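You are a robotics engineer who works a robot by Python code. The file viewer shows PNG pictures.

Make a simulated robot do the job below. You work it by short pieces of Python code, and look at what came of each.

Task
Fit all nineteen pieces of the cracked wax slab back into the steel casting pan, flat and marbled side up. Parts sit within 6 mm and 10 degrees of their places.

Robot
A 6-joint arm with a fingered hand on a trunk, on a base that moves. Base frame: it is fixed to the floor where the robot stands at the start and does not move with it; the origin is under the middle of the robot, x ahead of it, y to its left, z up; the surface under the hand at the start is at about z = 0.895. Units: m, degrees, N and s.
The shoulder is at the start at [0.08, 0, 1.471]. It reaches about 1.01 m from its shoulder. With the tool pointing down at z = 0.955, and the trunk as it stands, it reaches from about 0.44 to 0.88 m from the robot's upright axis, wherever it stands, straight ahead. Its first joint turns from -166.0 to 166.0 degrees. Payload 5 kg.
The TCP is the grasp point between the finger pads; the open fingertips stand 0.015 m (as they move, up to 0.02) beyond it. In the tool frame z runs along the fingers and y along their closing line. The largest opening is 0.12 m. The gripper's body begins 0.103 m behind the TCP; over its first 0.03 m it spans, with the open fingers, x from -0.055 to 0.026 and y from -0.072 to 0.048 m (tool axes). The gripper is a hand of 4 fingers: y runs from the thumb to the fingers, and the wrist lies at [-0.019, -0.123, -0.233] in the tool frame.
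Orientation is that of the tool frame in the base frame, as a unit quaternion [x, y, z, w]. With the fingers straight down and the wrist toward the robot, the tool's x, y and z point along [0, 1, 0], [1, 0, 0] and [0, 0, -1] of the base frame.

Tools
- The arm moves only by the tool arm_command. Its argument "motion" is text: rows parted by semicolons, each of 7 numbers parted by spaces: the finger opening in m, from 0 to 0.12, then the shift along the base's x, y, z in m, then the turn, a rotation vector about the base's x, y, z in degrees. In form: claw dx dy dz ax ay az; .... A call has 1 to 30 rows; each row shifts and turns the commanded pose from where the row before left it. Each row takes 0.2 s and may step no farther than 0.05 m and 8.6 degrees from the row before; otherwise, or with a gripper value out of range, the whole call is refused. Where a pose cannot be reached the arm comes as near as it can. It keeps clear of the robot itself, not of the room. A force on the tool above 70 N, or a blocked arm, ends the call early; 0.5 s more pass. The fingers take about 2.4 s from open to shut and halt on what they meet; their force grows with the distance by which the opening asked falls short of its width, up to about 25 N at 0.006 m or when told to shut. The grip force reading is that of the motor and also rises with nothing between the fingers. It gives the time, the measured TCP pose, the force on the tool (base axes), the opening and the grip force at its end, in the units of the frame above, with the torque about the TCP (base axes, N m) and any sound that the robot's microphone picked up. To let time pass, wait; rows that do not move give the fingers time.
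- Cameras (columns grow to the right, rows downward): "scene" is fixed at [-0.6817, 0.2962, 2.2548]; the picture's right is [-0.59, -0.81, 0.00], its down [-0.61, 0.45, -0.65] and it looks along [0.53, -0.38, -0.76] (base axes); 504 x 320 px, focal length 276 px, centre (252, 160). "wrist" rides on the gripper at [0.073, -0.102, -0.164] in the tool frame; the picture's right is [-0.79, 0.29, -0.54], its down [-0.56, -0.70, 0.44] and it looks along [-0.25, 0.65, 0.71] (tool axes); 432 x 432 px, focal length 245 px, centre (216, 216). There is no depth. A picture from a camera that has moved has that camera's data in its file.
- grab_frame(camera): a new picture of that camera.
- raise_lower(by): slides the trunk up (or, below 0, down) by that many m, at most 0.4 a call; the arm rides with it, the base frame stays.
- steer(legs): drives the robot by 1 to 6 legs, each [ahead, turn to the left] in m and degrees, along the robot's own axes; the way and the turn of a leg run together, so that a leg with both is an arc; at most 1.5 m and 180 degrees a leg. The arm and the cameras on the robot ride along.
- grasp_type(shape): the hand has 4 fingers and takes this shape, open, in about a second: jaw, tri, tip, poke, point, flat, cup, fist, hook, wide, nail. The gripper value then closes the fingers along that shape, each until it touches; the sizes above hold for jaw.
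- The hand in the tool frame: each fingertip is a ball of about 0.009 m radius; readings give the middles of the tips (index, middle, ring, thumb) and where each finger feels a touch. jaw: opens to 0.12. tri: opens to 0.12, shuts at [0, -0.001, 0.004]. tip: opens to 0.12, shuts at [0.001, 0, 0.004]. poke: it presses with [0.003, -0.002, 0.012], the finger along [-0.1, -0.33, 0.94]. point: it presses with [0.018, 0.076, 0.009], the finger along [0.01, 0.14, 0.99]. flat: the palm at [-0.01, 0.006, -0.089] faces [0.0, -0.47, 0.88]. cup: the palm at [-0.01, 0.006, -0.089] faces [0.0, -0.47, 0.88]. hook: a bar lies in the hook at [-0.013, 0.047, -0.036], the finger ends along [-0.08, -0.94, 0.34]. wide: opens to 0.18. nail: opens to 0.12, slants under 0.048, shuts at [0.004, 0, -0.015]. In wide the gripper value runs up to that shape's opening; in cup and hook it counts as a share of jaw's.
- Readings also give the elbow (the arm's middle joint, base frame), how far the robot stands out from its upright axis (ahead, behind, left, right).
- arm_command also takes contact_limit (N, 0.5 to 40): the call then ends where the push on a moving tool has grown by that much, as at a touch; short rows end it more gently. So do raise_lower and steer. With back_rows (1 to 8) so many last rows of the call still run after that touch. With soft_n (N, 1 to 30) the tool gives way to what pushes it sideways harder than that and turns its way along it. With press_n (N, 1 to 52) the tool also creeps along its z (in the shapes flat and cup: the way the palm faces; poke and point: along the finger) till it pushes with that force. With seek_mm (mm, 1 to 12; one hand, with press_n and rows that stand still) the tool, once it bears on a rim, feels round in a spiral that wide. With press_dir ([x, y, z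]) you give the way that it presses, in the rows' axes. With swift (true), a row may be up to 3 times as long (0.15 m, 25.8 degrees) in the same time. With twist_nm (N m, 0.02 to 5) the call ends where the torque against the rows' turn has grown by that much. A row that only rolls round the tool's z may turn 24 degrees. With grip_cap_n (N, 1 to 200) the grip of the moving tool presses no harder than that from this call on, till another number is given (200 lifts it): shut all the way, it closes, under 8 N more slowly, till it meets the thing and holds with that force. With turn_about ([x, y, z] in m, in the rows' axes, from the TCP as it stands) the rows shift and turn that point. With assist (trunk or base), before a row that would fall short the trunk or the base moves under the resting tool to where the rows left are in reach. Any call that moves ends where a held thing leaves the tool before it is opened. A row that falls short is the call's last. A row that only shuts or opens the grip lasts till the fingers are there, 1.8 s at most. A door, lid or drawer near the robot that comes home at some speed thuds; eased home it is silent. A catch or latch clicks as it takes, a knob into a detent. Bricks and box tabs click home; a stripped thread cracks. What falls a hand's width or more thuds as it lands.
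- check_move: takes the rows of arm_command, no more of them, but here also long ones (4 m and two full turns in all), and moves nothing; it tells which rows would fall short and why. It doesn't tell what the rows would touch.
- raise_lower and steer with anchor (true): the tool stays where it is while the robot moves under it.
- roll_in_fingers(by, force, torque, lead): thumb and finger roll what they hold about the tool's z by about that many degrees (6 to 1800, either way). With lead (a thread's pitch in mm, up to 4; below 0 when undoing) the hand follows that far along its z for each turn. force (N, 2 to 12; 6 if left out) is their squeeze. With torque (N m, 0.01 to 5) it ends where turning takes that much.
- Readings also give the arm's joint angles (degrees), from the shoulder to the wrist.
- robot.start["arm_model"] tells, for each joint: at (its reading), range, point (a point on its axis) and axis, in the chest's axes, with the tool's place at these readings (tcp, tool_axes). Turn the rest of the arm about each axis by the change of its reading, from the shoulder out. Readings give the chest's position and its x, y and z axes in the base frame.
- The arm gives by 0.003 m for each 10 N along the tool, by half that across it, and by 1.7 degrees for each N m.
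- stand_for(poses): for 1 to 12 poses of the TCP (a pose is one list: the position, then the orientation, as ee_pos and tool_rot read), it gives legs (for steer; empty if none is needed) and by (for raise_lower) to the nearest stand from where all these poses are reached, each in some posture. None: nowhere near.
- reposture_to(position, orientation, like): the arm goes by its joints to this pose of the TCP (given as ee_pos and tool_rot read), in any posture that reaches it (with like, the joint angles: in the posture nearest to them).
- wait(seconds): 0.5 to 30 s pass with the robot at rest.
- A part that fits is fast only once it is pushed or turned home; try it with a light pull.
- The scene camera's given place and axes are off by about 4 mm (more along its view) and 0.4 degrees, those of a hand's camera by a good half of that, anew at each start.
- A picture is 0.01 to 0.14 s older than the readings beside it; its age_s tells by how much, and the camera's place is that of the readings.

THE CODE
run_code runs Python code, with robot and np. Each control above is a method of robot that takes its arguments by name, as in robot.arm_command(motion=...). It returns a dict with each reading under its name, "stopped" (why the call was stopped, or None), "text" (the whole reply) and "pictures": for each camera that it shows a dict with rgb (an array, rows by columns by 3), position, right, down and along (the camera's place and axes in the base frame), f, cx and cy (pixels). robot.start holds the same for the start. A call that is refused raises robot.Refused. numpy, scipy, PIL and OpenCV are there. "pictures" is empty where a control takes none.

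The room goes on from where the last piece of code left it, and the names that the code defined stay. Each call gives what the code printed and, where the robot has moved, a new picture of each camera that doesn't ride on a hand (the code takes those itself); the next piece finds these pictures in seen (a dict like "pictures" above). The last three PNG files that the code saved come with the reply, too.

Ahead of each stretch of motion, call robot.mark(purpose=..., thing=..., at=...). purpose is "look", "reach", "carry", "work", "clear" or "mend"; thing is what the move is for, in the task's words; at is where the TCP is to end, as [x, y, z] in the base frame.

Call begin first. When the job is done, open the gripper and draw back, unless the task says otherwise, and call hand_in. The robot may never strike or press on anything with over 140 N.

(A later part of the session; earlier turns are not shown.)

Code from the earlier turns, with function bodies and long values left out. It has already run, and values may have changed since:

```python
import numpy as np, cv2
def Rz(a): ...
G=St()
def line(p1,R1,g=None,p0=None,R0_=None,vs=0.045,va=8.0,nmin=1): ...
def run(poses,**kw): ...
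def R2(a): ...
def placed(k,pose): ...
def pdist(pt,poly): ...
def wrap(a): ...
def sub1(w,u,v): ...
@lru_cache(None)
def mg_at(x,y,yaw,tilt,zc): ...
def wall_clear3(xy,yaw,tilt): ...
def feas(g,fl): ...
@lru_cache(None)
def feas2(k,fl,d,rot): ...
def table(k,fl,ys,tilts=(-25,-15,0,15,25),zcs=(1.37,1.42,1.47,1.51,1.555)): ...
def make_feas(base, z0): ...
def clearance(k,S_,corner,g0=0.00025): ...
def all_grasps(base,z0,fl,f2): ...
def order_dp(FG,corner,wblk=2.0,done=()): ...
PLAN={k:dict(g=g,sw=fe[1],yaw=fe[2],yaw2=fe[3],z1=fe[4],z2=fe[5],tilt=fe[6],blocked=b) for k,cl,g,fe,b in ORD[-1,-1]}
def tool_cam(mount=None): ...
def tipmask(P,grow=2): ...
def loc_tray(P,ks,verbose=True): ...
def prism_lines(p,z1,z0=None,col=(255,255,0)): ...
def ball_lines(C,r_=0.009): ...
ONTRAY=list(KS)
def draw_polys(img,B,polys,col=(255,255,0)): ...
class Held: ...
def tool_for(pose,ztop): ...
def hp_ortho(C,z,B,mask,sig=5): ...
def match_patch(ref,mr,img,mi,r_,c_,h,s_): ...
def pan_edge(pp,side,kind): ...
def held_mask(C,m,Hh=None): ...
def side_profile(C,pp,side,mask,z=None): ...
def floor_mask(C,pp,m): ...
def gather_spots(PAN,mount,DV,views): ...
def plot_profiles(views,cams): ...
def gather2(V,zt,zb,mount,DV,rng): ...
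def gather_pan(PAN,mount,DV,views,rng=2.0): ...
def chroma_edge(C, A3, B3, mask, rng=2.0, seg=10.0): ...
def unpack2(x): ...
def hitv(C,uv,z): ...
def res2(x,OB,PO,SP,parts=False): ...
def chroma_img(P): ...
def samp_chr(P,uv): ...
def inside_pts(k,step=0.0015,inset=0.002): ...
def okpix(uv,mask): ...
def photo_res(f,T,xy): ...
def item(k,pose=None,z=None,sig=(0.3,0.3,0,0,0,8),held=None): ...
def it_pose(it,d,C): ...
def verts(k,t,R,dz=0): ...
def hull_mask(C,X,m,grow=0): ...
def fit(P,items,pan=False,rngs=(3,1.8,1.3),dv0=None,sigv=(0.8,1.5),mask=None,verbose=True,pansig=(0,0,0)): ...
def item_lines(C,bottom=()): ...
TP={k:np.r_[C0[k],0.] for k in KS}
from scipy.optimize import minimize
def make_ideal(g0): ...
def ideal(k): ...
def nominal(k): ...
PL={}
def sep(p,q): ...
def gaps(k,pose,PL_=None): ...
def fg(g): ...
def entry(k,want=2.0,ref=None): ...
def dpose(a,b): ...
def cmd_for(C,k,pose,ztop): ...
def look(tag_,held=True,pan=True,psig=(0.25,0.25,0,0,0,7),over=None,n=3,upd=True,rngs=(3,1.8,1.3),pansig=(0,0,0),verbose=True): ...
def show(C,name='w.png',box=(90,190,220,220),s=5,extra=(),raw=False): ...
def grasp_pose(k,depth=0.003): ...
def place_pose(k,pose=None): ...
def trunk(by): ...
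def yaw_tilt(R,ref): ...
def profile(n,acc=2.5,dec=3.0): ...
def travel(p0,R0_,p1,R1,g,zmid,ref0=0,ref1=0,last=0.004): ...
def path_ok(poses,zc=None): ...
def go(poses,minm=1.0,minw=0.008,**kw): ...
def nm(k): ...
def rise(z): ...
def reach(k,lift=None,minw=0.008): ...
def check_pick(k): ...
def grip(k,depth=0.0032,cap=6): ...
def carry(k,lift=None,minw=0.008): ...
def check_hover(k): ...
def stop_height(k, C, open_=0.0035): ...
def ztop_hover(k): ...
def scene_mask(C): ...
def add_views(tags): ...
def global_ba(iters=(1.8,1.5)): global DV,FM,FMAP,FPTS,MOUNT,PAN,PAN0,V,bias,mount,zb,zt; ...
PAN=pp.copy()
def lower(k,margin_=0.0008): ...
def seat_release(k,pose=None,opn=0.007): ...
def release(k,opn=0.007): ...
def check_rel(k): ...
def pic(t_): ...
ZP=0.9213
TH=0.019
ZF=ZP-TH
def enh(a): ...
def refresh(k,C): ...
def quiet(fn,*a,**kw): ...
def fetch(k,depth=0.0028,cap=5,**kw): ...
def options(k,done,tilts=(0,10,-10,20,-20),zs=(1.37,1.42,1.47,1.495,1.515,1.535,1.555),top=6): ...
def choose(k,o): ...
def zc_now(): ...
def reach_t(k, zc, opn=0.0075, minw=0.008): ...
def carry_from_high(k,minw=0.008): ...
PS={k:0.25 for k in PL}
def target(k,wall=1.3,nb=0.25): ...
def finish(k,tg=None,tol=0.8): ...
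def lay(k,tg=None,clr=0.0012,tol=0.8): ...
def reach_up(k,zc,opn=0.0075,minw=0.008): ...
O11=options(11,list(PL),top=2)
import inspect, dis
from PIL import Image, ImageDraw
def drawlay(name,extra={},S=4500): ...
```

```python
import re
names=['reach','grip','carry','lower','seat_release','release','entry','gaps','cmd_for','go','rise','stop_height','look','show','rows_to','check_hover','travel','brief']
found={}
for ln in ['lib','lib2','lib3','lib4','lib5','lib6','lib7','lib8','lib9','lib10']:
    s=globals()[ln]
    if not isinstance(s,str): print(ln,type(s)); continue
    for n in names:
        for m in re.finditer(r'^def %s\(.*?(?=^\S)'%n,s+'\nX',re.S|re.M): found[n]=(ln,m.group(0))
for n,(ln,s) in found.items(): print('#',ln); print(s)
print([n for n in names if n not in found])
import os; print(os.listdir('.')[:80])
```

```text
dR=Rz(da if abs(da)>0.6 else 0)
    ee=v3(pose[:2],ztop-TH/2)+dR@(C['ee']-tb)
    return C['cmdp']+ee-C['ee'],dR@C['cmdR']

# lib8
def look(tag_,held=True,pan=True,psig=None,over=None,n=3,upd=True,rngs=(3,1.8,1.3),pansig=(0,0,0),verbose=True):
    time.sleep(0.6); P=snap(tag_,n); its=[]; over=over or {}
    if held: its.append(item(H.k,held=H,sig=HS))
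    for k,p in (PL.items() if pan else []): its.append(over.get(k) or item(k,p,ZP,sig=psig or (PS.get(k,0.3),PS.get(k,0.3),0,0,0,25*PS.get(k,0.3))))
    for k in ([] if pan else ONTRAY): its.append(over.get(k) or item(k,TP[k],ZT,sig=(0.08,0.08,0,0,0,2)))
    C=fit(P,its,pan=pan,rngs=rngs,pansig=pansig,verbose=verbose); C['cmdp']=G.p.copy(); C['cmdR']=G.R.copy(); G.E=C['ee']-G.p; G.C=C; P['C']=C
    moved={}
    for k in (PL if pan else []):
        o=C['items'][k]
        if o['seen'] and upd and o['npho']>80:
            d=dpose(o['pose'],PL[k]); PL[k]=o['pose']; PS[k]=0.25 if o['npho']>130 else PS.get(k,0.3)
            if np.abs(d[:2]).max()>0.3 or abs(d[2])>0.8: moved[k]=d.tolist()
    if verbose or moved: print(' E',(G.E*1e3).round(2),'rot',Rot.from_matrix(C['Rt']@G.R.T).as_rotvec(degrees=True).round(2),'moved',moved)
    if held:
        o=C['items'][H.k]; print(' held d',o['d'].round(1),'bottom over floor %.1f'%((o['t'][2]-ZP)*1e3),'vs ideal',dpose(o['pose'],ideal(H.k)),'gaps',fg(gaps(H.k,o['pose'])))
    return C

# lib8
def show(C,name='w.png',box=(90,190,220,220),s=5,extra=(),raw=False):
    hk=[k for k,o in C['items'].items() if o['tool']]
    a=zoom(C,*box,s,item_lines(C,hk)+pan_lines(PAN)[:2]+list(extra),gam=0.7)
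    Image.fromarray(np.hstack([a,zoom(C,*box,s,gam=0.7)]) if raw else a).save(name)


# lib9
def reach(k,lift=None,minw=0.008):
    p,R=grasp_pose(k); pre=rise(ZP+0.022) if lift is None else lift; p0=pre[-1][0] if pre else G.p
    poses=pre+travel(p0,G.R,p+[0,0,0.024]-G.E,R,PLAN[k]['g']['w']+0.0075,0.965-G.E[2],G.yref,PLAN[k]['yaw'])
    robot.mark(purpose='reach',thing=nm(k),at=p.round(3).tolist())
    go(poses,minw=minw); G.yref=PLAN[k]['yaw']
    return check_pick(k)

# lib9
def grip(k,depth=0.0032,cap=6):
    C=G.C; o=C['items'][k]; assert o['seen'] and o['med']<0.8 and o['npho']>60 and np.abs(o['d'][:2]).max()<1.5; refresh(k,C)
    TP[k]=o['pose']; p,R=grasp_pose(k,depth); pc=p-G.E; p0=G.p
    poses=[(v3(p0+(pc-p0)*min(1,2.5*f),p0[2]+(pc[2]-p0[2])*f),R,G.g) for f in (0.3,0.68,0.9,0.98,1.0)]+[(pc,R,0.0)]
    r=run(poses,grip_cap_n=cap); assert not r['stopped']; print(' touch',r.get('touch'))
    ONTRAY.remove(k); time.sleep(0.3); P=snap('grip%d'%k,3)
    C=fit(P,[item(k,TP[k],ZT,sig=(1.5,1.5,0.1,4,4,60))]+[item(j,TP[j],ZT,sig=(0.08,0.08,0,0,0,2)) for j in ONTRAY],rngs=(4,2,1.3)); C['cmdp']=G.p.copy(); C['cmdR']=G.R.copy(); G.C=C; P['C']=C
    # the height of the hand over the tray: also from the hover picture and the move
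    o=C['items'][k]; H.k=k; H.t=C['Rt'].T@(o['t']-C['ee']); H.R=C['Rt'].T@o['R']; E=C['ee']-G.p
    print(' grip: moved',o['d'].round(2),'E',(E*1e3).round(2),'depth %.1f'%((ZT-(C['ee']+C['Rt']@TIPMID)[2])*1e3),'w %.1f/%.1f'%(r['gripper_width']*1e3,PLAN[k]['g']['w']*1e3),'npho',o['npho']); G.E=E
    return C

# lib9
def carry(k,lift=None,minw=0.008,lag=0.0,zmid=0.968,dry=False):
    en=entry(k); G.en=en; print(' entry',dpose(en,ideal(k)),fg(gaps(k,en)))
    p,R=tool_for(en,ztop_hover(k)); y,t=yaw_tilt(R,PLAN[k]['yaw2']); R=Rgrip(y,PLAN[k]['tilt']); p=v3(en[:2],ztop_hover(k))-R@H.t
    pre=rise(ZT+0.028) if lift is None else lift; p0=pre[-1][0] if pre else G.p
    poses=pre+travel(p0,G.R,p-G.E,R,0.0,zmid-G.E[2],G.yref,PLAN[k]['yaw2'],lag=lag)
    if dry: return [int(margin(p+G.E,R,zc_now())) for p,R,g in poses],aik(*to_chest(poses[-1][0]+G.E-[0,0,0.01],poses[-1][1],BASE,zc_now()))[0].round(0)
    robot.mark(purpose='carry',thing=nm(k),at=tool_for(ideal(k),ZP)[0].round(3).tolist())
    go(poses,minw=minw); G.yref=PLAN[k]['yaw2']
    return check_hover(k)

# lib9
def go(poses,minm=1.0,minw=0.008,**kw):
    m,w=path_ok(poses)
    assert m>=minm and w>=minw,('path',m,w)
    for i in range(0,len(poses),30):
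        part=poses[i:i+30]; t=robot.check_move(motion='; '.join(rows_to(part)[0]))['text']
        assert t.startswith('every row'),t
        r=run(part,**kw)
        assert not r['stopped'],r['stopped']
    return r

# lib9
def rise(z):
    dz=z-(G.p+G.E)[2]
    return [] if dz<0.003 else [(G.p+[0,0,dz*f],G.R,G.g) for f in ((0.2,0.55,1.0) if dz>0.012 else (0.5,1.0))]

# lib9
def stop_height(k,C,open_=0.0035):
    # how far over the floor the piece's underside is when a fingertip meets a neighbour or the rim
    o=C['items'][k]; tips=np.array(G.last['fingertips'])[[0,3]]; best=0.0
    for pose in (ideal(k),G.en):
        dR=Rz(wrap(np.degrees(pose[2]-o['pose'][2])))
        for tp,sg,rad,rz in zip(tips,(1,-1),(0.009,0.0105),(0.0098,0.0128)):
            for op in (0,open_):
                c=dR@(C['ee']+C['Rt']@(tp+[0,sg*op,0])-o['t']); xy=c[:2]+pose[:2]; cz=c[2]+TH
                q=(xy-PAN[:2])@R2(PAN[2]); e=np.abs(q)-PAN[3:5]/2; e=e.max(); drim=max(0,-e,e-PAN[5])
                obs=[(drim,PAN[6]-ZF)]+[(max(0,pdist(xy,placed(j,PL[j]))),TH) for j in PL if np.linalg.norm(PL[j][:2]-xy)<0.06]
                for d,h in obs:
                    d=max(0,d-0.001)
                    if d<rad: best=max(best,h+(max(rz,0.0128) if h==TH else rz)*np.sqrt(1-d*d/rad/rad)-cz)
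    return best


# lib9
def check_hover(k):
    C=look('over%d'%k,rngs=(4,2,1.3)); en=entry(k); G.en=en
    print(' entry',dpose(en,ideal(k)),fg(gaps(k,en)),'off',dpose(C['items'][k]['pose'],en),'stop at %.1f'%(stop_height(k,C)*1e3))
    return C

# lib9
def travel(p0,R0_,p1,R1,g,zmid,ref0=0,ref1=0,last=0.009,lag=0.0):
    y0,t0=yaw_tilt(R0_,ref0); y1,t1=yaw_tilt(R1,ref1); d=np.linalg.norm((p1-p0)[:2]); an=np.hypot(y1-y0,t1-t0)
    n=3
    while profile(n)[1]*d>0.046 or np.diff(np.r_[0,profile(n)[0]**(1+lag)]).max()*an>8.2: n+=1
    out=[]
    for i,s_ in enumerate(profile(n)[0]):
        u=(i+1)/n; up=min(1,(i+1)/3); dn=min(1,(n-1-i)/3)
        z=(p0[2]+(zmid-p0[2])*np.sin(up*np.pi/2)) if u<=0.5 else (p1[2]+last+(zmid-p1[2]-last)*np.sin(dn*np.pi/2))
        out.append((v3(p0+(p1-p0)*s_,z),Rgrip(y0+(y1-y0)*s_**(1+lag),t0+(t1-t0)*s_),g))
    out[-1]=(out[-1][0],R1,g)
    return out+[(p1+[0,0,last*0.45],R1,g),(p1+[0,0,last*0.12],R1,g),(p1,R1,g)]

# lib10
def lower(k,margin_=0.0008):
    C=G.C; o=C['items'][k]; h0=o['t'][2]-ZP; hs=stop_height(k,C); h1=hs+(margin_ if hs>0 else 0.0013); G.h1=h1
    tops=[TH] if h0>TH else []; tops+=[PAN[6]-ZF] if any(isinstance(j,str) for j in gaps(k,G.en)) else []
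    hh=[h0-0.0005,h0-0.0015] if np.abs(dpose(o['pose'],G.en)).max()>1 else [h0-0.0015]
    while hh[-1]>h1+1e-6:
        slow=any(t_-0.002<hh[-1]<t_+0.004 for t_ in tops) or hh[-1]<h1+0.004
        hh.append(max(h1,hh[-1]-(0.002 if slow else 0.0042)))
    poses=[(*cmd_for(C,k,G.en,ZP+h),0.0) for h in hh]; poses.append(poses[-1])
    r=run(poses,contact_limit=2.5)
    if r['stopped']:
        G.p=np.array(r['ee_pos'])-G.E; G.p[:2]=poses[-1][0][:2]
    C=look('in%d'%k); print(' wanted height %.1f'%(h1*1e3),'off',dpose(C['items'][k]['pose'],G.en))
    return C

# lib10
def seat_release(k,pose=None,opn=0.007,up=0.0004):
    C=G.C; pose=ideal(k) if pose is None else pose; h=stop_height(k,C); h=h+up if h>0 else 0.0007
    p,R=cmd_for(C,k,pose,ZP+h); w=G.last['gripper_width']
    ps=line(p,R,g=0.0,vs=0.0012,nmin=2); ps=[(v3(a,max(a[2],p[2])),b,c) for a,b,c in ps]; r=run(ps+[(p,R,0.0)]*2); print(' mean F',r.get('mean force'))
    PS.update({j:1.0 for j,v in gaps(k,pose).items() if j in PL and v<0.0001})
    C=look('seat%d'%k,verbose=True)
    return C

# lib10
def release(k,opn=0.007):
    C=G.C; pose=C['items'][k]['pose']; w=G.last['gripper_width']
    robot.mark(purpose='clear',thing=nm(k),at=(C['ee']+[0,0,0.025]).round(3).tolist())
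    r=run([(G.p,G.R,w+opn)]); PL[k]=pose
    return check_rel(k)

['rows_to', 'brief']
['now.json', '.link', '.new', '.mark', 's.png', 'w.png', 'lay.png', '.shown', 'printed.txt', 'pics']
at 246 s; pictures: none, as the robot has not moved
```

```python
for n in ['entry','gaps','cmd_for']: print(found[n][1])
def entry_nw(k,want=2.0,skip=('near',),ref=None):
    p0=ideal(k) if ref is None else ref; sc=np.array([1e-3,1e-3,0.035])
    def c(d):
        g=gaps(k,p0+d*sc)
        return sum(20*max(0,want-v*1e3)**2 for j,v in g.items() if j not in skip)+0.3*(d[0]**2+d[1]**2)+5*d[2]**2
    s_=minimize(c,np.array([-3.,0,0]),method='Nelder-Mead',options=dict(xatol=0.02,fatol=1e-4,initial_simplex=np.vstack([np.zeros(3),np.eye(3)])+[-3,0,0]))
    return p0+s_.x*sc
e=entry_nw(11); print(dpose(e,ideal(11)),fg(gaps(11,e)))
print(fg(gaps(11,ideal(11))), PAN[6]-ZF, ZF)
print(fg(gaps(6,PL[6])),fg(gaps(6,ideal(6))))
```

```text
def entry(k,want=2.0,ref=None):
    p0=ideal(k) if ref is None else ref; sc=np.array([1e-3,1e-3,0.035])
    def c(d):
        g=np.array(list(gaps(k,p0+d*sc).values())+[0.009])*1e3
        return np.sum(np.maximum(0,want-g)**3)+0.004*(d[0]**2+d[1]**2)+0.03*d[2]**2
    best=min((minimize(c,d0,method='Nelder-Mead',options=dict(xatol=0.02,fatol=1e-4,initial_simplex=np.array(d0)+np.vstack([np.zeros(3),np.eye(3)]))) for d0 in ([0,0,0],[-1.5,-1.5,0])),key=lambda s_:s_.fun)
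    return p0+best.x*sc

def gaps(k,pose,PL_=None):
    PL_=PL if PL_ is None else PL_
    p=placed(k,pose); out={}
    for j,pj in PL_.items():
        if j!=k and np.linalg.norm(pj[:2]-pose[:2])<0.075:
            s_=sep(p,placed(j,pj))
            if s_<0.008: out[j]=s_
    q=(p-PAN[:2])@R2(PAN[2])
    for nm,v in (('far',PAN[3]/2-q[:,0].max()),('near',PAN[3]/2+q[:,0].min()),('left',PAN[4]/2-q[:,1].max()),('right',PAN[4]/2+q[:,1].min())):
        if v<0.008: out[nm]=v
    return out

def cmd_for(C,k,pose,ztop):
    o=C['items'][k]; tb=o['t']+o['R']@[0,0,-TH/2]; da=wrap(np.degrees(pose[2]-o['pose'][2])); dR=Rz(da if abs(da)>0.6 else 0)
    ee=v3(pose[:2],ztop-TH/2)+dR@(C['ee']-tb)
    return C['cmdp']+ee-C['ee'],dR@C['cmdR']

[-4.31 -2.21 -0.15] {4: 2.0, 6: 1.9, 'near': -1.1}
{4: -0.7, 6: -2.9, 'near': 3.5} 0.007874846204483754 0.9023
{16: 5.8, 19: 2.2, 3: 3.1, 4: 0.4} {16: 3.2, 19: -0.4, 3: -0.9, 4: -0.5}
at 246 s; pictures: none, as the robot has not moved
```

```python
C=quiet(reach,11)
show(C,'w.png',box=(70,180,210,252),s=3,raw=True)
o=C['items'][11]; print(o['d'].round(2),o['med'],o['npho'])
```

```text
t=248.7 F=[-0.3, -0.4, 0.7] w=0.0449 gf=0.1 stop=None
  fit  [0.26 0.19 0.27] pan (0, 0)   med max 0.35
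 E [ 1.18 -1.14  0.77] rot [-0.02 -0.26 -0.21] moved {}
 target True 0.24 308 [-0.25 -0.18  0.    0.    0.    3.04]
[-0.25 -0.18  0.    0.    0.    3.04] 0.24 308
at 249 s; pictures: scene, w.png
```

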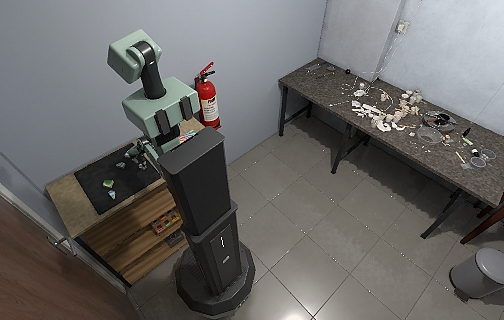

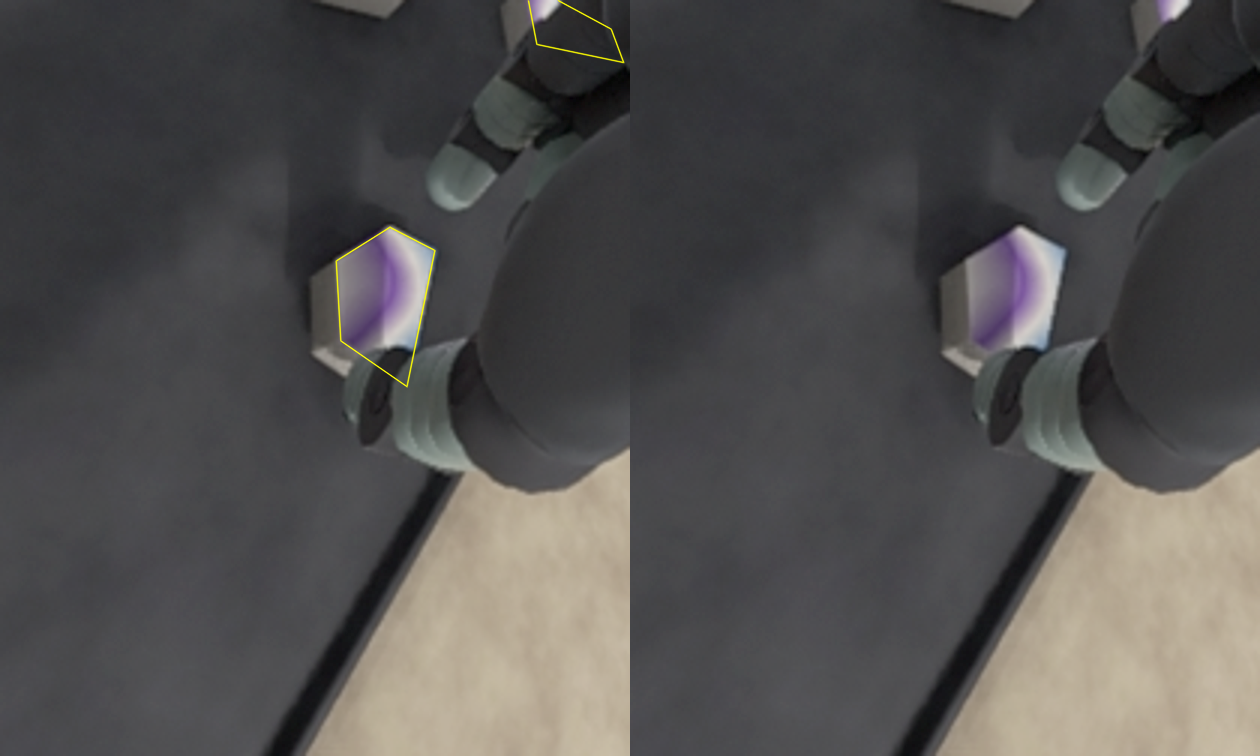

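```python
entry0=entry
ENT={11:dict(want=2.0,skip=('near',))}
def entry(k,want=2.0,ref=None):
    if k in ENT: return entry_nw(k,**ENT[k])
    return entry0(k,want,ref)
C=grip(11,0.003,4.5)
print(carry(11,dry=True))
show(C,'w.png',box=(70,180,210,252),s=3,raw=True)
```

```text
t=250.9 pos=[0.6326, 0.2086, 0.9209] err=[ 1.4 -1.4  1.2] rerr=[ 0.  -0.2 -0.3] F=[0.4, 0.4, -0.3] w=0.0348 gf=4.3 stop=None
 touch [[-0.0003, 0.0218, 0.0046], None, None, [-0.0008, -0.0194, 0.0041]]
fit dv [-0.84  0.35 -0.74  0.28 -0.21  0.59] sd [0.26 0.18 0.25] pan (0, 0)  {11: 0.22, 7: 0.37, 12: 0.21}
 grip: moved [-0.24  0.27 -0.   -0.51 -0.22 -0.05] E [ 1.05 -1.92  0.48] depth 3.3 w 34.8/41.1 npho 242
 entry [-4.31 -2.21 -0.15] {4: 2.0, 6: 1.9, 'near': -1.1}
([45, 45, 46, 46, 45, 46, 46, 45, 45, 43, 42, 40, 37, 35, 32, 29, 26, 24, 23, 23, 24, 25, 25], array([ 24.,   7.,   0.,  92., -36., -88.,  72.]))
at 251 s; pictures: scene, w.png
```

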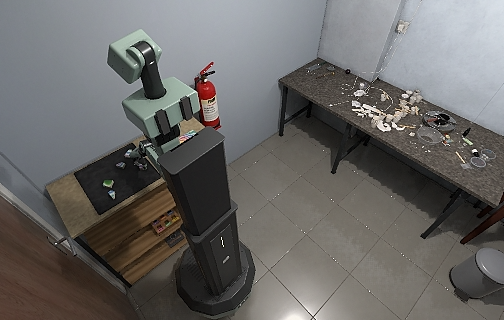

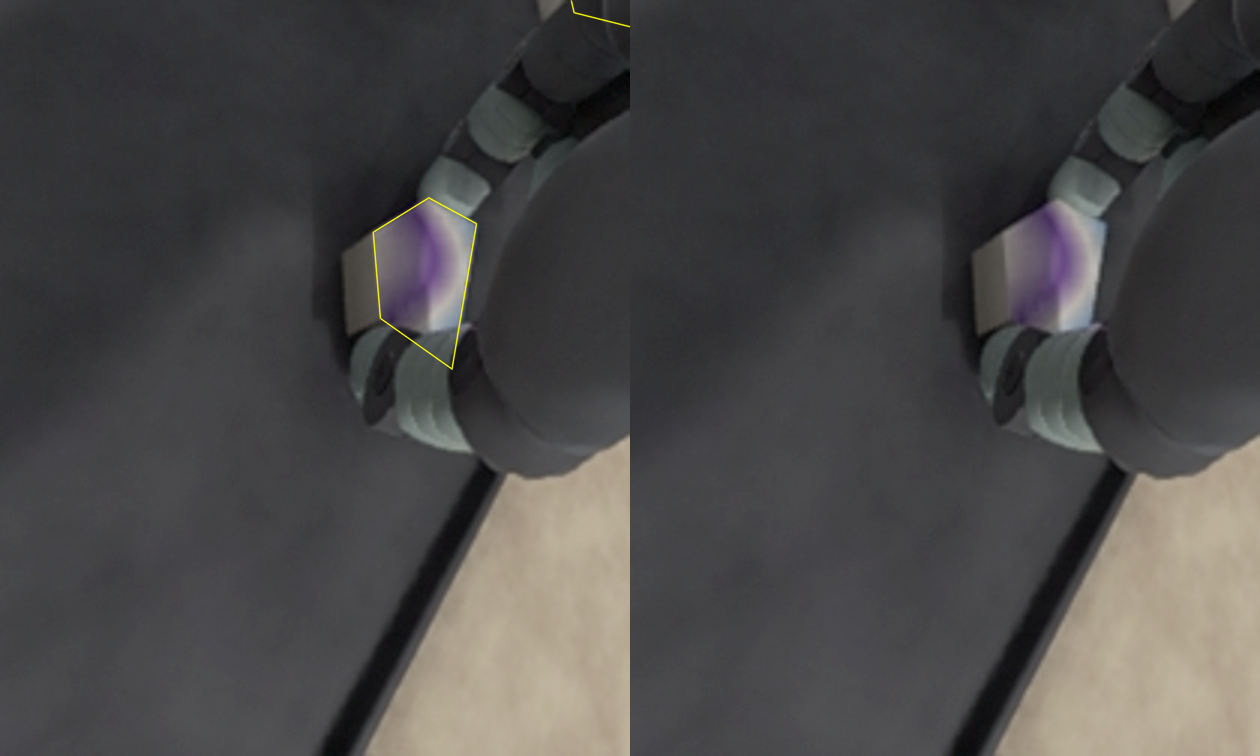

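```python
C=carry(11)
show(C,'w.png',box=(70,180,210,252),s=3,raw=True)
```

```text
entry [-4.31 -2.21 -0.15] {4: 2.0, 6: 1.9, 'near': -1.1}
t=256.0 pos=[0.5804, -0.1119, 0.9473] err=[ 1.7 -1.7 -0. ] rerr=[ 0.1  0.1 -0.1] F=[-0.3, -0.3, 0.7] w=0.0344 gf=4.7 stop=None
fit dv [ 0.69 -0.42  0.54  0.16 -0.92  0.56] sd [0.09 0.07 0.14] pan (22, 1)  {11: 0.18, 1: 0.18, 16: 0.54, 13: 0.4, 19: 1.38, 15: 0.25, 10: 0.16, 3: 0.84, 9: 0.29, 14: 0.21, 2: 0.26, 8: 0.3, 18: 0.2, 4: 0.56, 6: 0.3, 'pan': 0.3}
 E [ 1.86 -2.01  0.98] rot [ 0.06  0.15 -0.08] moved {16: [-0.31, 0.17, -0.11], 15: [0.39, 0.23, -0.41], 3: [0.61, 0.24, -0.72], 2: [0.71, -0.16, 0.04], 6: [-0.35, -0.14, 0.16]}
 held d [-0.3  0.   0.1  0.   4.2 -1.1] bottom over floor 25.4 vs ideal [-3.77 -2.35 -0.16] gaps {4: 1.7, 6: 1.2, 'near': -0.6}
 entry [-4.54 -2.49 -0.15] {4: 2.3, 6: 1.9, 'near': -1.4} off [ 0.77  0.14 -0.02] stop at 12.4
at 256 s; pictures: scene, w.png
```

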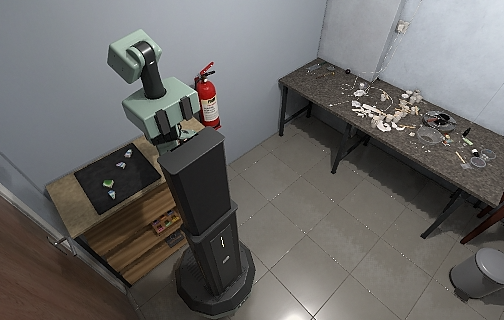

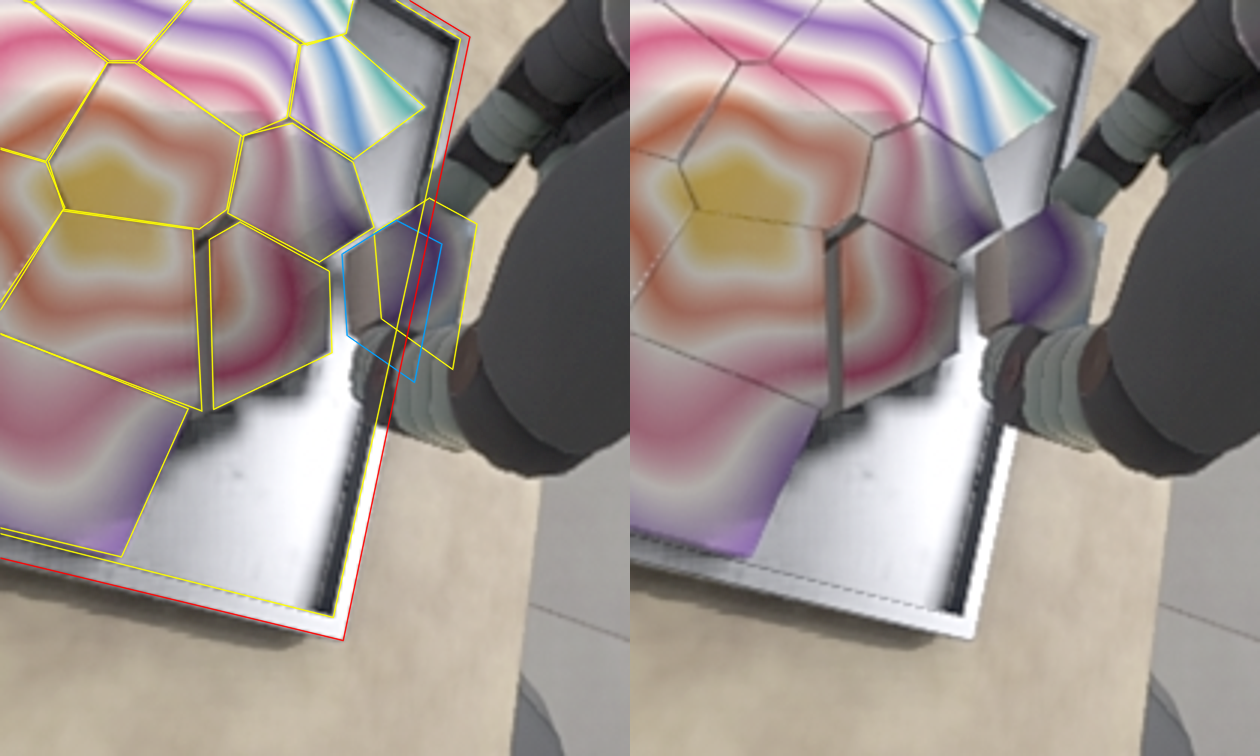

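```python
def tipinfo(k,C,pose,PL_=None):
    PL_=PL if PL_ is None else PL_
    o=C['items'][k]; tips=np.array(G.last['fingertips'])[[0,3]]; dR=Rz(wrap(np.degrees(pose[2]-o['pose'][2])))
    for nme,tp,sg in zip(('index','thumb'),tips,(1,-1)):
        for op in (0,0.0035):
            c=dR@(C['ee']+C['Rt']@(tp+[0,sg*op,0])-o['t']); xy=c[:2]+pose[:2]
            q=(xy-PAN[:2])@R2(PAN[2]); e=(np.abs(q)-PAN[3:5]/2).max()
            print(nme,op,'centre over underside %.1f'%((c[2]+TH)*1e3),'rim %.1f'%(-e*1e3),{j:round(pdist(xy,placed(j,PL_[j]))*1e3,1) for j in PL_ if pdist(xy,placed(j,PL_[j]))<0.016})
tipinfo(11,C,G.en); print(); tipinfo(11,C,ideal(11)); print(); tipinfo(11,C,ideal(11),{**PL,6:ideal(6)})
```

```text
index 0 centre over underside 16.2 rim 7.8 {4: 15.5}
index 0.0035 centre over underside 16.2 rim 7.3 {}
thumb 0 centre over underside 16.6 rim 15.0 {6: 9.8}
thumb 0.0035 centre over underside 16.6 rim 15.5 {6: 11.7}

index 0 centre over underside 16.2 rim 12.8 {4: 10.4}
index 0.0035 centre over underside 16.2 rim 12.3 {4: 12.8}
thumb 0 centre over underside 16.6 rim 19.8 {6: 7.6}
thumb 0.0035 centre over underside 16.6 rim 20.2 {6: 9.8}

index 0 centre over underside 16.2 rim 12.8 {4: 10.4}
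index 0.0035 centre over underside 16.2 rim 12.3 {4: 12.8}
thumb 0 centre over underside 16.6 rim 19.8 {6: 11.6}
thumb 0.0035 centre over underside 16.6 rim 20.2 {6: 13.9}
at 256 s; pictures: none, as the robot has not moved
```

```python
def offp(k,dx,dy,da=0):  # offset in pan axes (mm) from the ideal pose
    p=ideal(k).copy(); p[:2]+=R2(PAN[2])@np.array([dx,dy])*1e-3; p[2]+=np.radians(da); return p
for d in [(-6.5,0),(-6.5,0.5),(-6.5,1),(-7,0.5),(-6,0.5)]:
    e=offp(11,*d); print(d,dpose(e,ideal(11)),fg(gaps(11,e)))
e=offp(11,-6.5,0.3); tipinfo(11,C,e)
for d in [(-1.5,-2),(-2,-2.3),(-1.7,-2.3)]:
    e2=offp(11,*d); print(d,dpose(e2,ideal(11)),fg(gaps(11,e2,{**PL,6:ideal(6)})))
tipinfo(11,C,offp(11,-1.7,-2.3),{**PL,6:ideal(6)})
```

```text
(-6.5, 0) [-6.43 -0.97  0.  ] {4: 4.7, 6: 2.8, 'near': -3.0}
(-6.5, 0.5) [-6.5  -0.47  0.  ] {4: 5.0, 6: 2.7, 'near': -3.0}
(-6.5, 1) [-6.58  0.02  0.  ] {4: 5.3, 6: 2.5, 'near': -3.0}
(-7, 0.5) [-7.   -0.55  0.  ] {4: 5.4, 6: 3.1, 'near': -3.5}
(-6, 0.5) [-6.01 -0.4   0.  ] {4: 4.6, 6: 2.2, 'near': -2.5}
index 0 centre over underside 16.2 rim 6.3 {4: 15.8}
index 0.0035 centre over underside 16.2 rim 5.8 {}
thumb 0 centre over underside 16.6 rim 13.3 {6: 12.4}
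thumb 0.0035 centre over underside 16.6 rim 13.7 {6: 14.4}
(-1.5, -2) [-1.19 -2.2   0.  ] {4: -0.5, 6: 2.5, 'near': 2.0}
(-2, -2.3) [-1.63 -2.57  0.  ] {4: -0.3, 6: 3.1, 'near': 1.5}
(-1.7, -2.3) [-1.34 -2.53  0.  ] {4: -0.5, 6: 2.8, 'near': 1.8}
index 0 centre over underside 16.2 rim 11.1 {4: 13.2}
index 0.0035 centre over underside 16.2 rim 10.6 {4: 15.5}
thumb 0 centre over underside 16.6 rim 18.1 {6: 11.4}
thumb 0.0035 centre over underside 16.6 rim 18.5 {6: 13.3}
at 256 s; pictures: none, as the robot has not moved
```

```python
k=11; G.en=offp(11,-6,0.5)
poses=[(*cmd_for(C,k,G.en,ZP+h),0.0) for h in (0.0245,0.0225,0.020,0.0175,0.0145,0.012)]
poses+=[(*cmd_for(C,k,offp(11,dx,0.5*(-dx/6)),ZP+0.0112),0.0) for dx in (-5,-3.6,-2.3,-1.2,-0.3,0.1,0.1)]
r=run(poses,contact_limit=3); 
if r['stopped']: G.p=np.array(r['ee_pos'])-G.E
PS.update({6:3.0,4:0.8})
C=look('push11',over={6:item(6,(ideal(6)*0.85+PL[6]*0.15),ZP,sig=(2,2,0,0,0,40))},rngs=(4,2,1.3))
print({j:dpose(PL[j],ideal(j)).tolist() for j in (6,4,19,3,16)})
show(C,'w.png',box=(70,180,210,252),s=3,raw=True)
```

```text
t=258.9 pos=[0.5838, -0.1084, 0.9329] err=[ 1.2 -0.5 -0.2] rerr=[ 0.1  0.1 -0.1] F=[-0.6, 1.1, -0.5] w=0.0344 gf=4.4 stop=None
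fit dv [-0.5  -0.02 -1.5   1.16 -0.44  0.7 ] sd [0.08 0.06 0.13] pan (21, 0)  {11: 0.24, 1: 0.19, 16: 0.59, 13: 0.37, 19: 1.46, 15: 0.21, 10: 0.18, 3: 0.88, 9: 0.28, 14: 0.23, 2: 0.25, 8: 0.31, 18: 0.18, 4: 0.54, 6: 0.32, 'pan': 0.31}
 E [ 1.38 -1.44  0.11] rot [ 0.07  0.12 -0.07] moved {6: [1.87, 0.91, 0.86]}
 held d [ -0.4   0.   -0.1   0.8  -1.  -12.4] bottom over floor 10.5 vs ideal [-0.58  0.55  0.49] gaps {4: 0.5, 6: -0.9, 'near': 3.0}
{6: [-2.57, 1.67, 0.1], 4: [-0.52, 0.39, 0.1], 19: [-0.08, 0.14, 1.27], 3: [-0.06, 0.03, 1.04], 16: [0.5, -0.0, 0.41]}
at 259 s; pictures: scene, w.png
```

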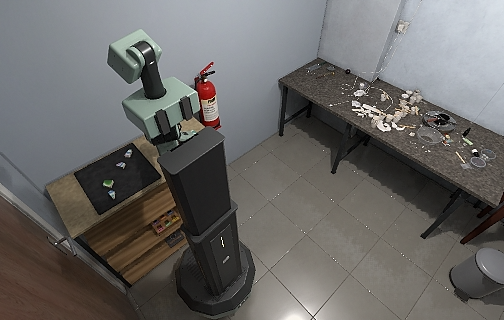

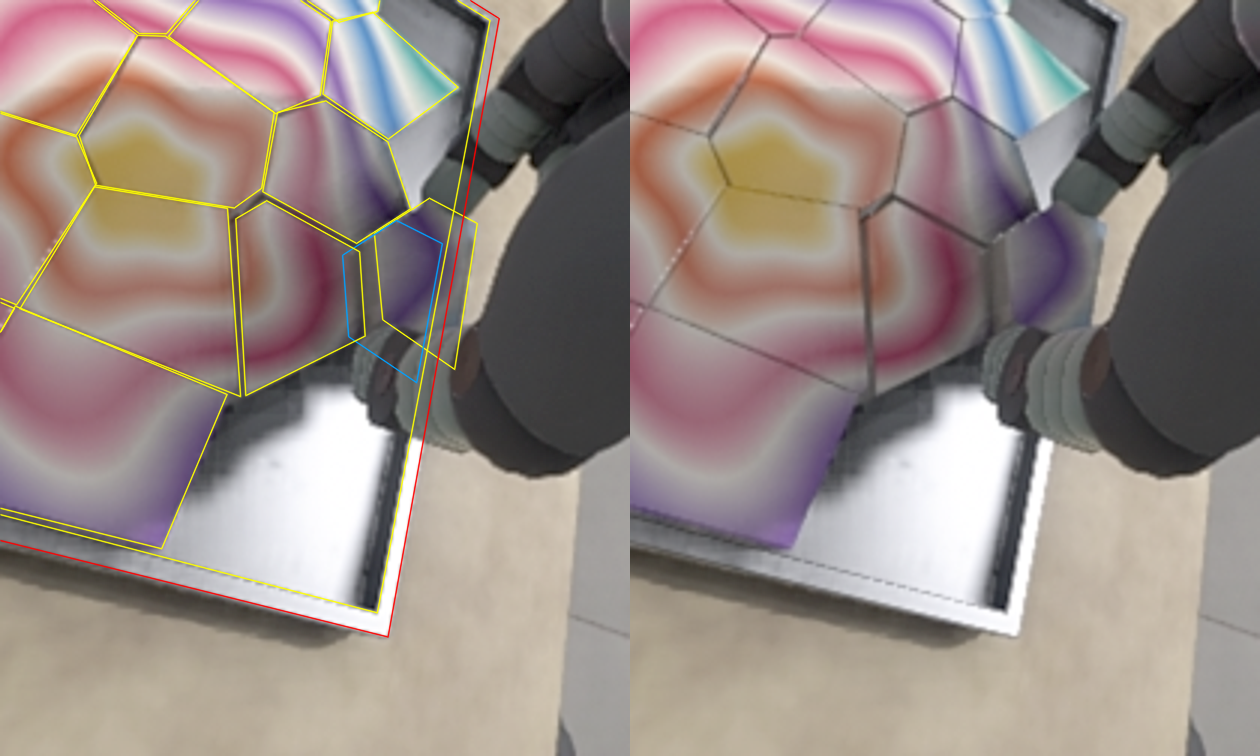

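```python
k=11; tg=offp(11,-1.6,-2.2); o=C['items'][k]; p0=o['pose']
print(fg(gaps(11,tg)))
poses=[(*cmd_for(C,k,p0+(np.r_[tg[:2],p0[2]]-p0)*f,ZP+h),0.0) for f,h in ((0.3,0.0097),(0.55,0.0082),(0.75,0.0064),(0.9,0.004),(1,0.002),(1,0.0008),(1,0.0008))]
r=run(poses,contact_limit=2.5)
if r['stopped']: G.p=np.array(r['ee_pos'])-G.E
PS[6]=0.8
C=look('in11'); print(dpose(C['items'][k]['pose'],tg), r.get('mean force'))
show(C,'w.png',box=(70,180,210,252),s=3,raw=True)
```

```text
{4: -0.4, 6: 1.2, 'near': 1.9}
t=260.6 pos=[0.5824, -0.1101, 0.924] err=[0.5 0.8 0.7] rerr=[ 0.1  0.1 -0.1] F=[-0.7, 0.1, -0.3] w=0.0345 gf=4.6 stop=None
fit dv [ 0.68 -0.5  -0.51  1.13 -1.32  0.76] sd [0.08 0.05 0.12] pan (22, 0)  {11: 0.21, 1: 0.17, 16: 0.6, 13: 0.36, 19: 1.4, 15: 0.18, 10: 0.17, 3: 0.83, 9: 0.29, 14: 0.22, 2: 0.26, 8: 0.31, 18: 0.18, 4: 0.53, 6: 0.29, 'pan': 0.35}
 E [ 1.22 -1.43  0.4 ] rot [ 0.04  0.09 -0.08] moved {6: [0.71, 0.07, -0.06]}
 held d [ -0.6  -0.1  -0.1   0.7   2.1 -10.7] bottom over floor 1.0 vs ideal [-1.59 -2.42  0.39] gaps {4: 0.2, 6: 2.1, 'near': 1.6}
[-0.34 -0.    0.39] None
at 261 s; pictures: scene, w.png
```

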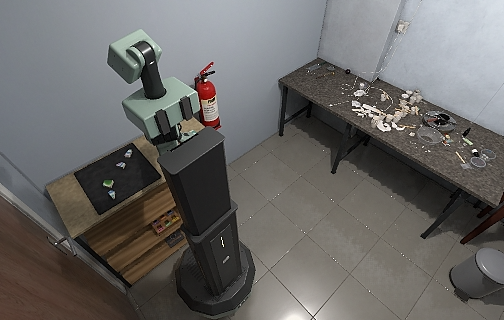

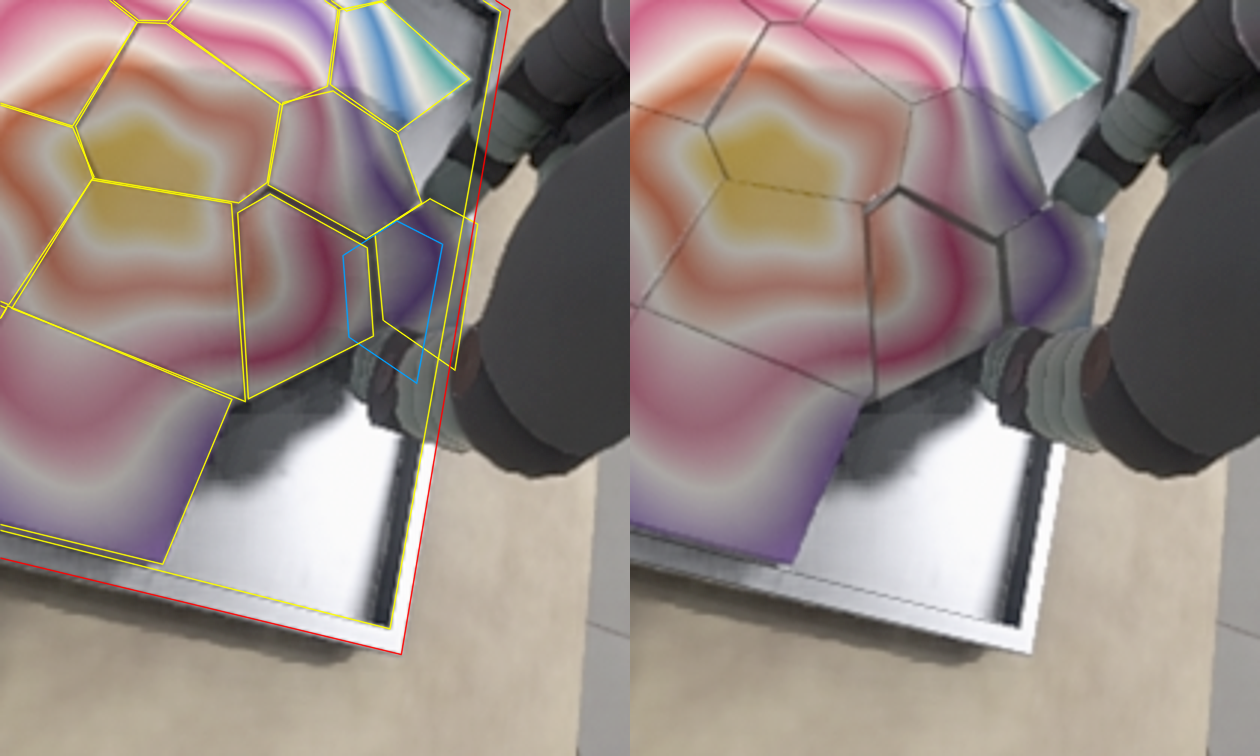

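```python
C=release(11)
print({j:dpose(PL[j],ideal(j)).tolist() for j in (11,6,4)})
O5=options(5,list(PL),top=6)
show(C,'w.png',box=(70,180,210,252),s=3,raw=True)
```

```text
t=261.9 pos=[0.5824, -0.1101, 0.9241] err=[0.5 0.8 0.8] rerr=[ 0.1  0.1 -0.1] F=[1.0, -0.6, -0.4] w=0.0404 gf=0.1 stop=None
 6dof [-0.4 -0.6  0.2 12.5 -7.8 12.1] med 0.25 npho 299
fit dv [ 0.69 -0.46 -0.54  0.76 -1.48  0.84] sd [0.08 0.06 0.12] pan (20, 0)  {1: 0.17, 16: 0.59, 13: 0.36, 19: 1.4, 15: 0.19, 10: 0.17, 3: 0.87, 9: 0.29, 14: 0.22, 2: 0.27, 8: 0.31, 18: 0.2, 4: 0.49, 6: 0.27, 11: 0.24, 'pan': 0.3}
 E [ 1.31 -1.41  0.55] rot [ 0.02  0.07 -0.06] moved {11: [-0.52, -0.71, 0.83]}
 laid 11 vs ideal [-2.11 -3.12  1.22] {4: 0.5, 6: 2.9, 'near': 0.6}
{11: [-2.11, -3.12, 1.22], 6: [-1.77, 1.77, 0.02], 4: [-0.16, -0.08, 0.27]}
5 0 c0.6 (0, 2) an9 off0 mg24 47->-88 t0 [19, 31, 30, 28, 26, 24, 21] [-4, 1, 7, 11, 13, 16, 18] idx/thumb over [[], []] wall 46 nb 86
5 1 c0.6 (0, 2) an9 off0 mg23 45->-90 t0 [19, 31, 30, 28, 26, 24, 22] [-4, 1, 7, 10, 12, 15, 18] idx/thumb over [[], []] wall 46 nb 86
5 2 c4.3 (1, 3) an5 off1 mg8 141->5 t-20 [3, -9, -9, -9, -9, -9, -9] [-6, 7, 22, 30, 36, 42, 47] idx/thumb over [[16], []] wall 13 nb 47
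5 3 c4.6 (1, 3) an4 off1 mg8 142->6 t-20 [3, -9, -9, -9, -9, -9, -9] [-6, 7, 22, 30, 36, 42, 47] idx/thumb over [[16], []] wall 11 nb 47
at 262 s; pictures: scene, w.png
```

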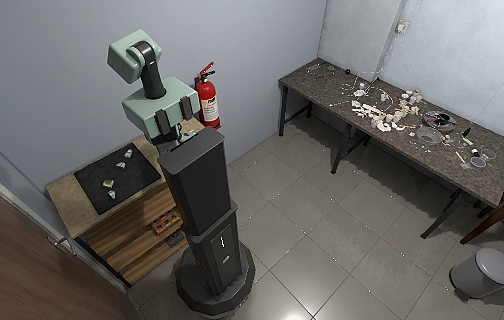

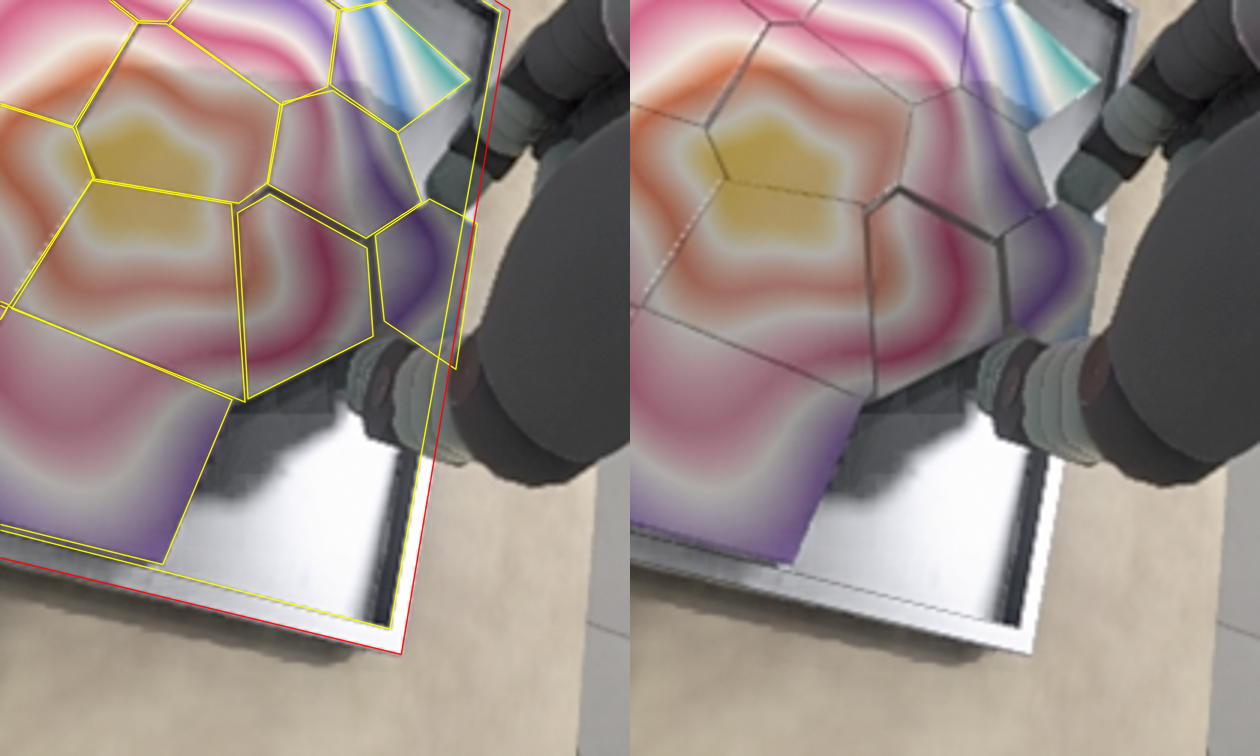

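```python
choose(5,O5[0])
C=quiet(reach,5,rise(ZP+0.026))
show(C,'w.png',box=(70,180,210,252),s=3,raw=True)
o=C['items'][5]; print(o['d'].round(2),o['med'],o['npho'])
```

```text
t=267.4 F=[-0.4, -0.3, -0.3] w=0.0343 gf=0.1 stop=None
  fit  [0.16 0.23 0.38] pan (0, 0)   med max 0.19
 E [ 1.73 -0.43  0.77] rot [ 0.18  0.05 -0.18] moved {}
 target True 0.19 334 [-0.07  0.01  0.    0.    0.   -0.31]
[-0.07  0.01  0.    0.    0.   -0.31] 0.19 334
at 267 s; pictures: scene, w.png
```

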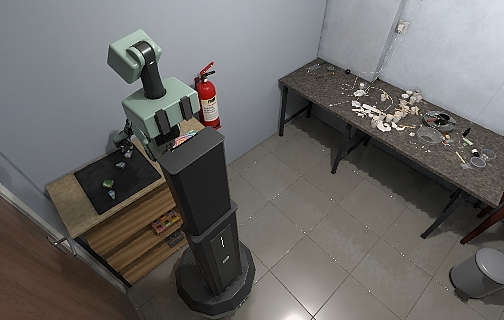

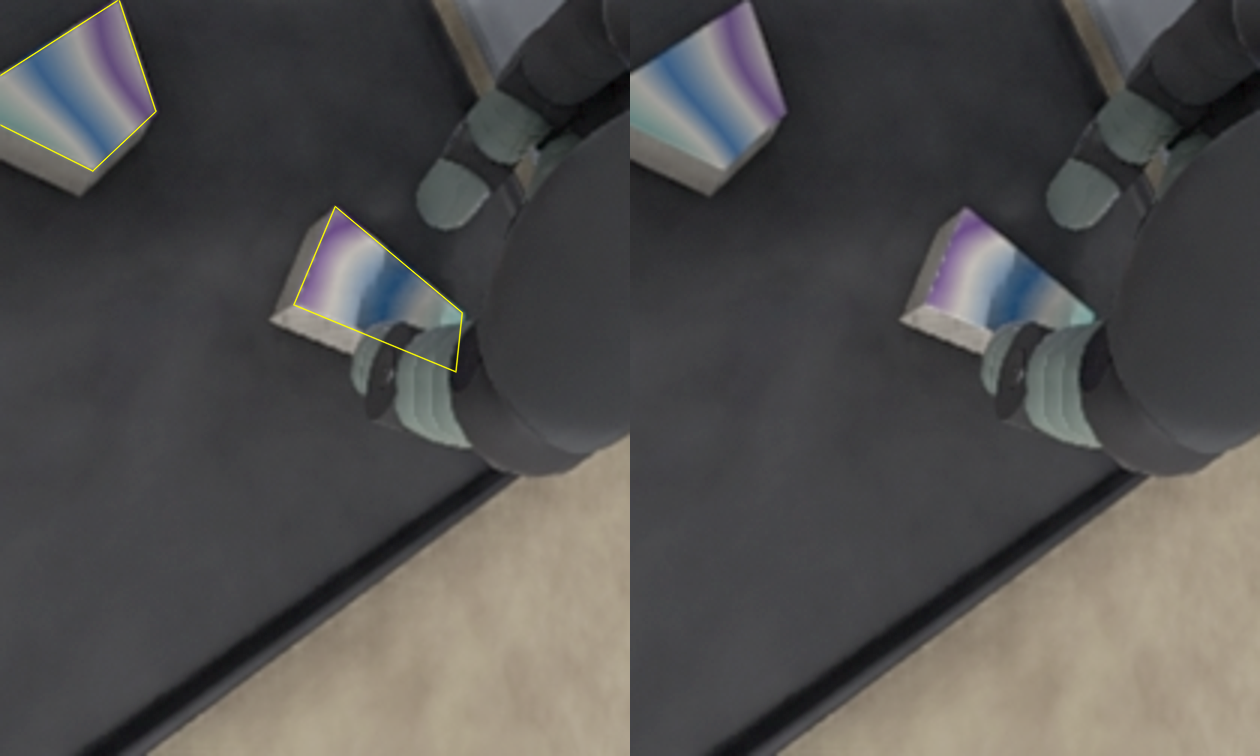

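```python
C=grip(5,0.0028,4.5)
o=C['items'][5]; assert o['npho']>80 and np.abs(o['d'][:2]).max()<1.5
m,j=carry(5,dry=True); print(m,j); assert min(m)>3
C=carry(5)
show(C,'w.png',box=(70,180,210,252),s=3,raw=True)
tipinfo(5,C,G.en); tipinfo(5,C,ideal(5)); print(fg(gaps(5,ideal(5))))
```

```text
t=269.8 pos=[0.7959, 0.2372, 0.921] err=[1.8 1.1 1.1] rerr=[ 0.1  0.2 -0.1] F=[0.6, 0.1, 1.0] w=0.0246 gf=4.6 stop=None
 touch [[0.0018, 0.0127, 0.005], None, None, [0.0002, -0.0129, 0.0025]]
fit dv [-1.53  0.11  0.34  0.14  0.41  0.29] sd [0.16 0.23 0.33] pan (0, 0)  {5: 0.21, 7: 0.16}
 grip: moved [ 0.07 -0.49  0.   -0.8  -0.49 11.26] E [ 1.21 -0.89  0.73] depth 2.8 w 24.6/26.0 npho 261
 entry [-2.53 -0.48 -0.09] {16: 3.1, 19: 0.7, 6: 0.1, 'near': -0.0, 'left': 0.3}
[22, 23, 25, 27, 30, 33, 36, 38, 40, 41, 43, 44, 44, 42, 39, 36, 32, 29, 25, 22, 19, 18, 18, 18, 19, 19] [ 15.   6.   0.  93. -37. -94.  80.]
 entry [-2.53 -0.48 -0.09] {16: 3.1, 19: 0.7, 6: 0.1, 'near': -0.0, 'left': 0.3}
t=275.5 pos=[0.5865, -0.0441, 0.9497] err=[ 0.7 -0.8  2.2] rerr=[-0.3 -0.  -0.1] F=[-0.7, 0.3, -0.6] w=0.0234 gf=4.3 stop=None
fit dv [-0.02  0.34 -0.54  0.09 -0.97 -0.29] sd [0.12 0.19 0.26] pan (4, 0)  {5: 0.28, 1: 0.15, 16: 0.47, 13: 0.19, 19: 0.73, 15: 0.12, 10: 0.21, 3: 0.55, 9: 0.26, 14: 0.25, 2: 0.25, 8: 0.46, 18: 0.36, 4: 0.2, 6: 0.26, 11: 0.08, 'pan': 0.74}
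 E [ 0.98 -0.79  1.06] rot [-0.37  0.07 -0.07] moved {}
 held d [0.5 0.1 0.3 2.4 0.9 8.5] bottom over floor 25.0 vs ideal [-2.27 -0.48 -0.66] gaps {16: 2.9, 19: 0.5, 6: -0.1, 'near': 0.4, 'left': 0.1}
 entry [-2.56 -0.48 -0.09] {16: 3.4, 19: 0.6, 6: 0.1, 'near': -0.1, 'left': 0.3} off [ 0.29 -0.   -0.57] stop at 2.2
index 0 centre over underside 16.6 rim 26.7 {}
index 0.0035 centre over underside 16.6 rim 26.2 {6: 14.4}
thumb 0 centre over underside 18.1 rim -7.5 {}
thumb 0.0035 centre over underside 18.1 rim -10.9 {}
index 0 centre over underside 16.6 rim 29.3 {6: 14.9}
index 0.0035 centre over underside 16.6 rim 28.9 {6: 12.7}
thumb 0 centre over underside 18.1 rim -7.6 {}
thumb 0.0035 centre over underside 18.1 rim -11.0 {}
{16: 0.8, 19: -0.7, 6: 0.6, 'near': 2.5, 'left': 0.2}
at 275 s; pictures: scene, w.png
```

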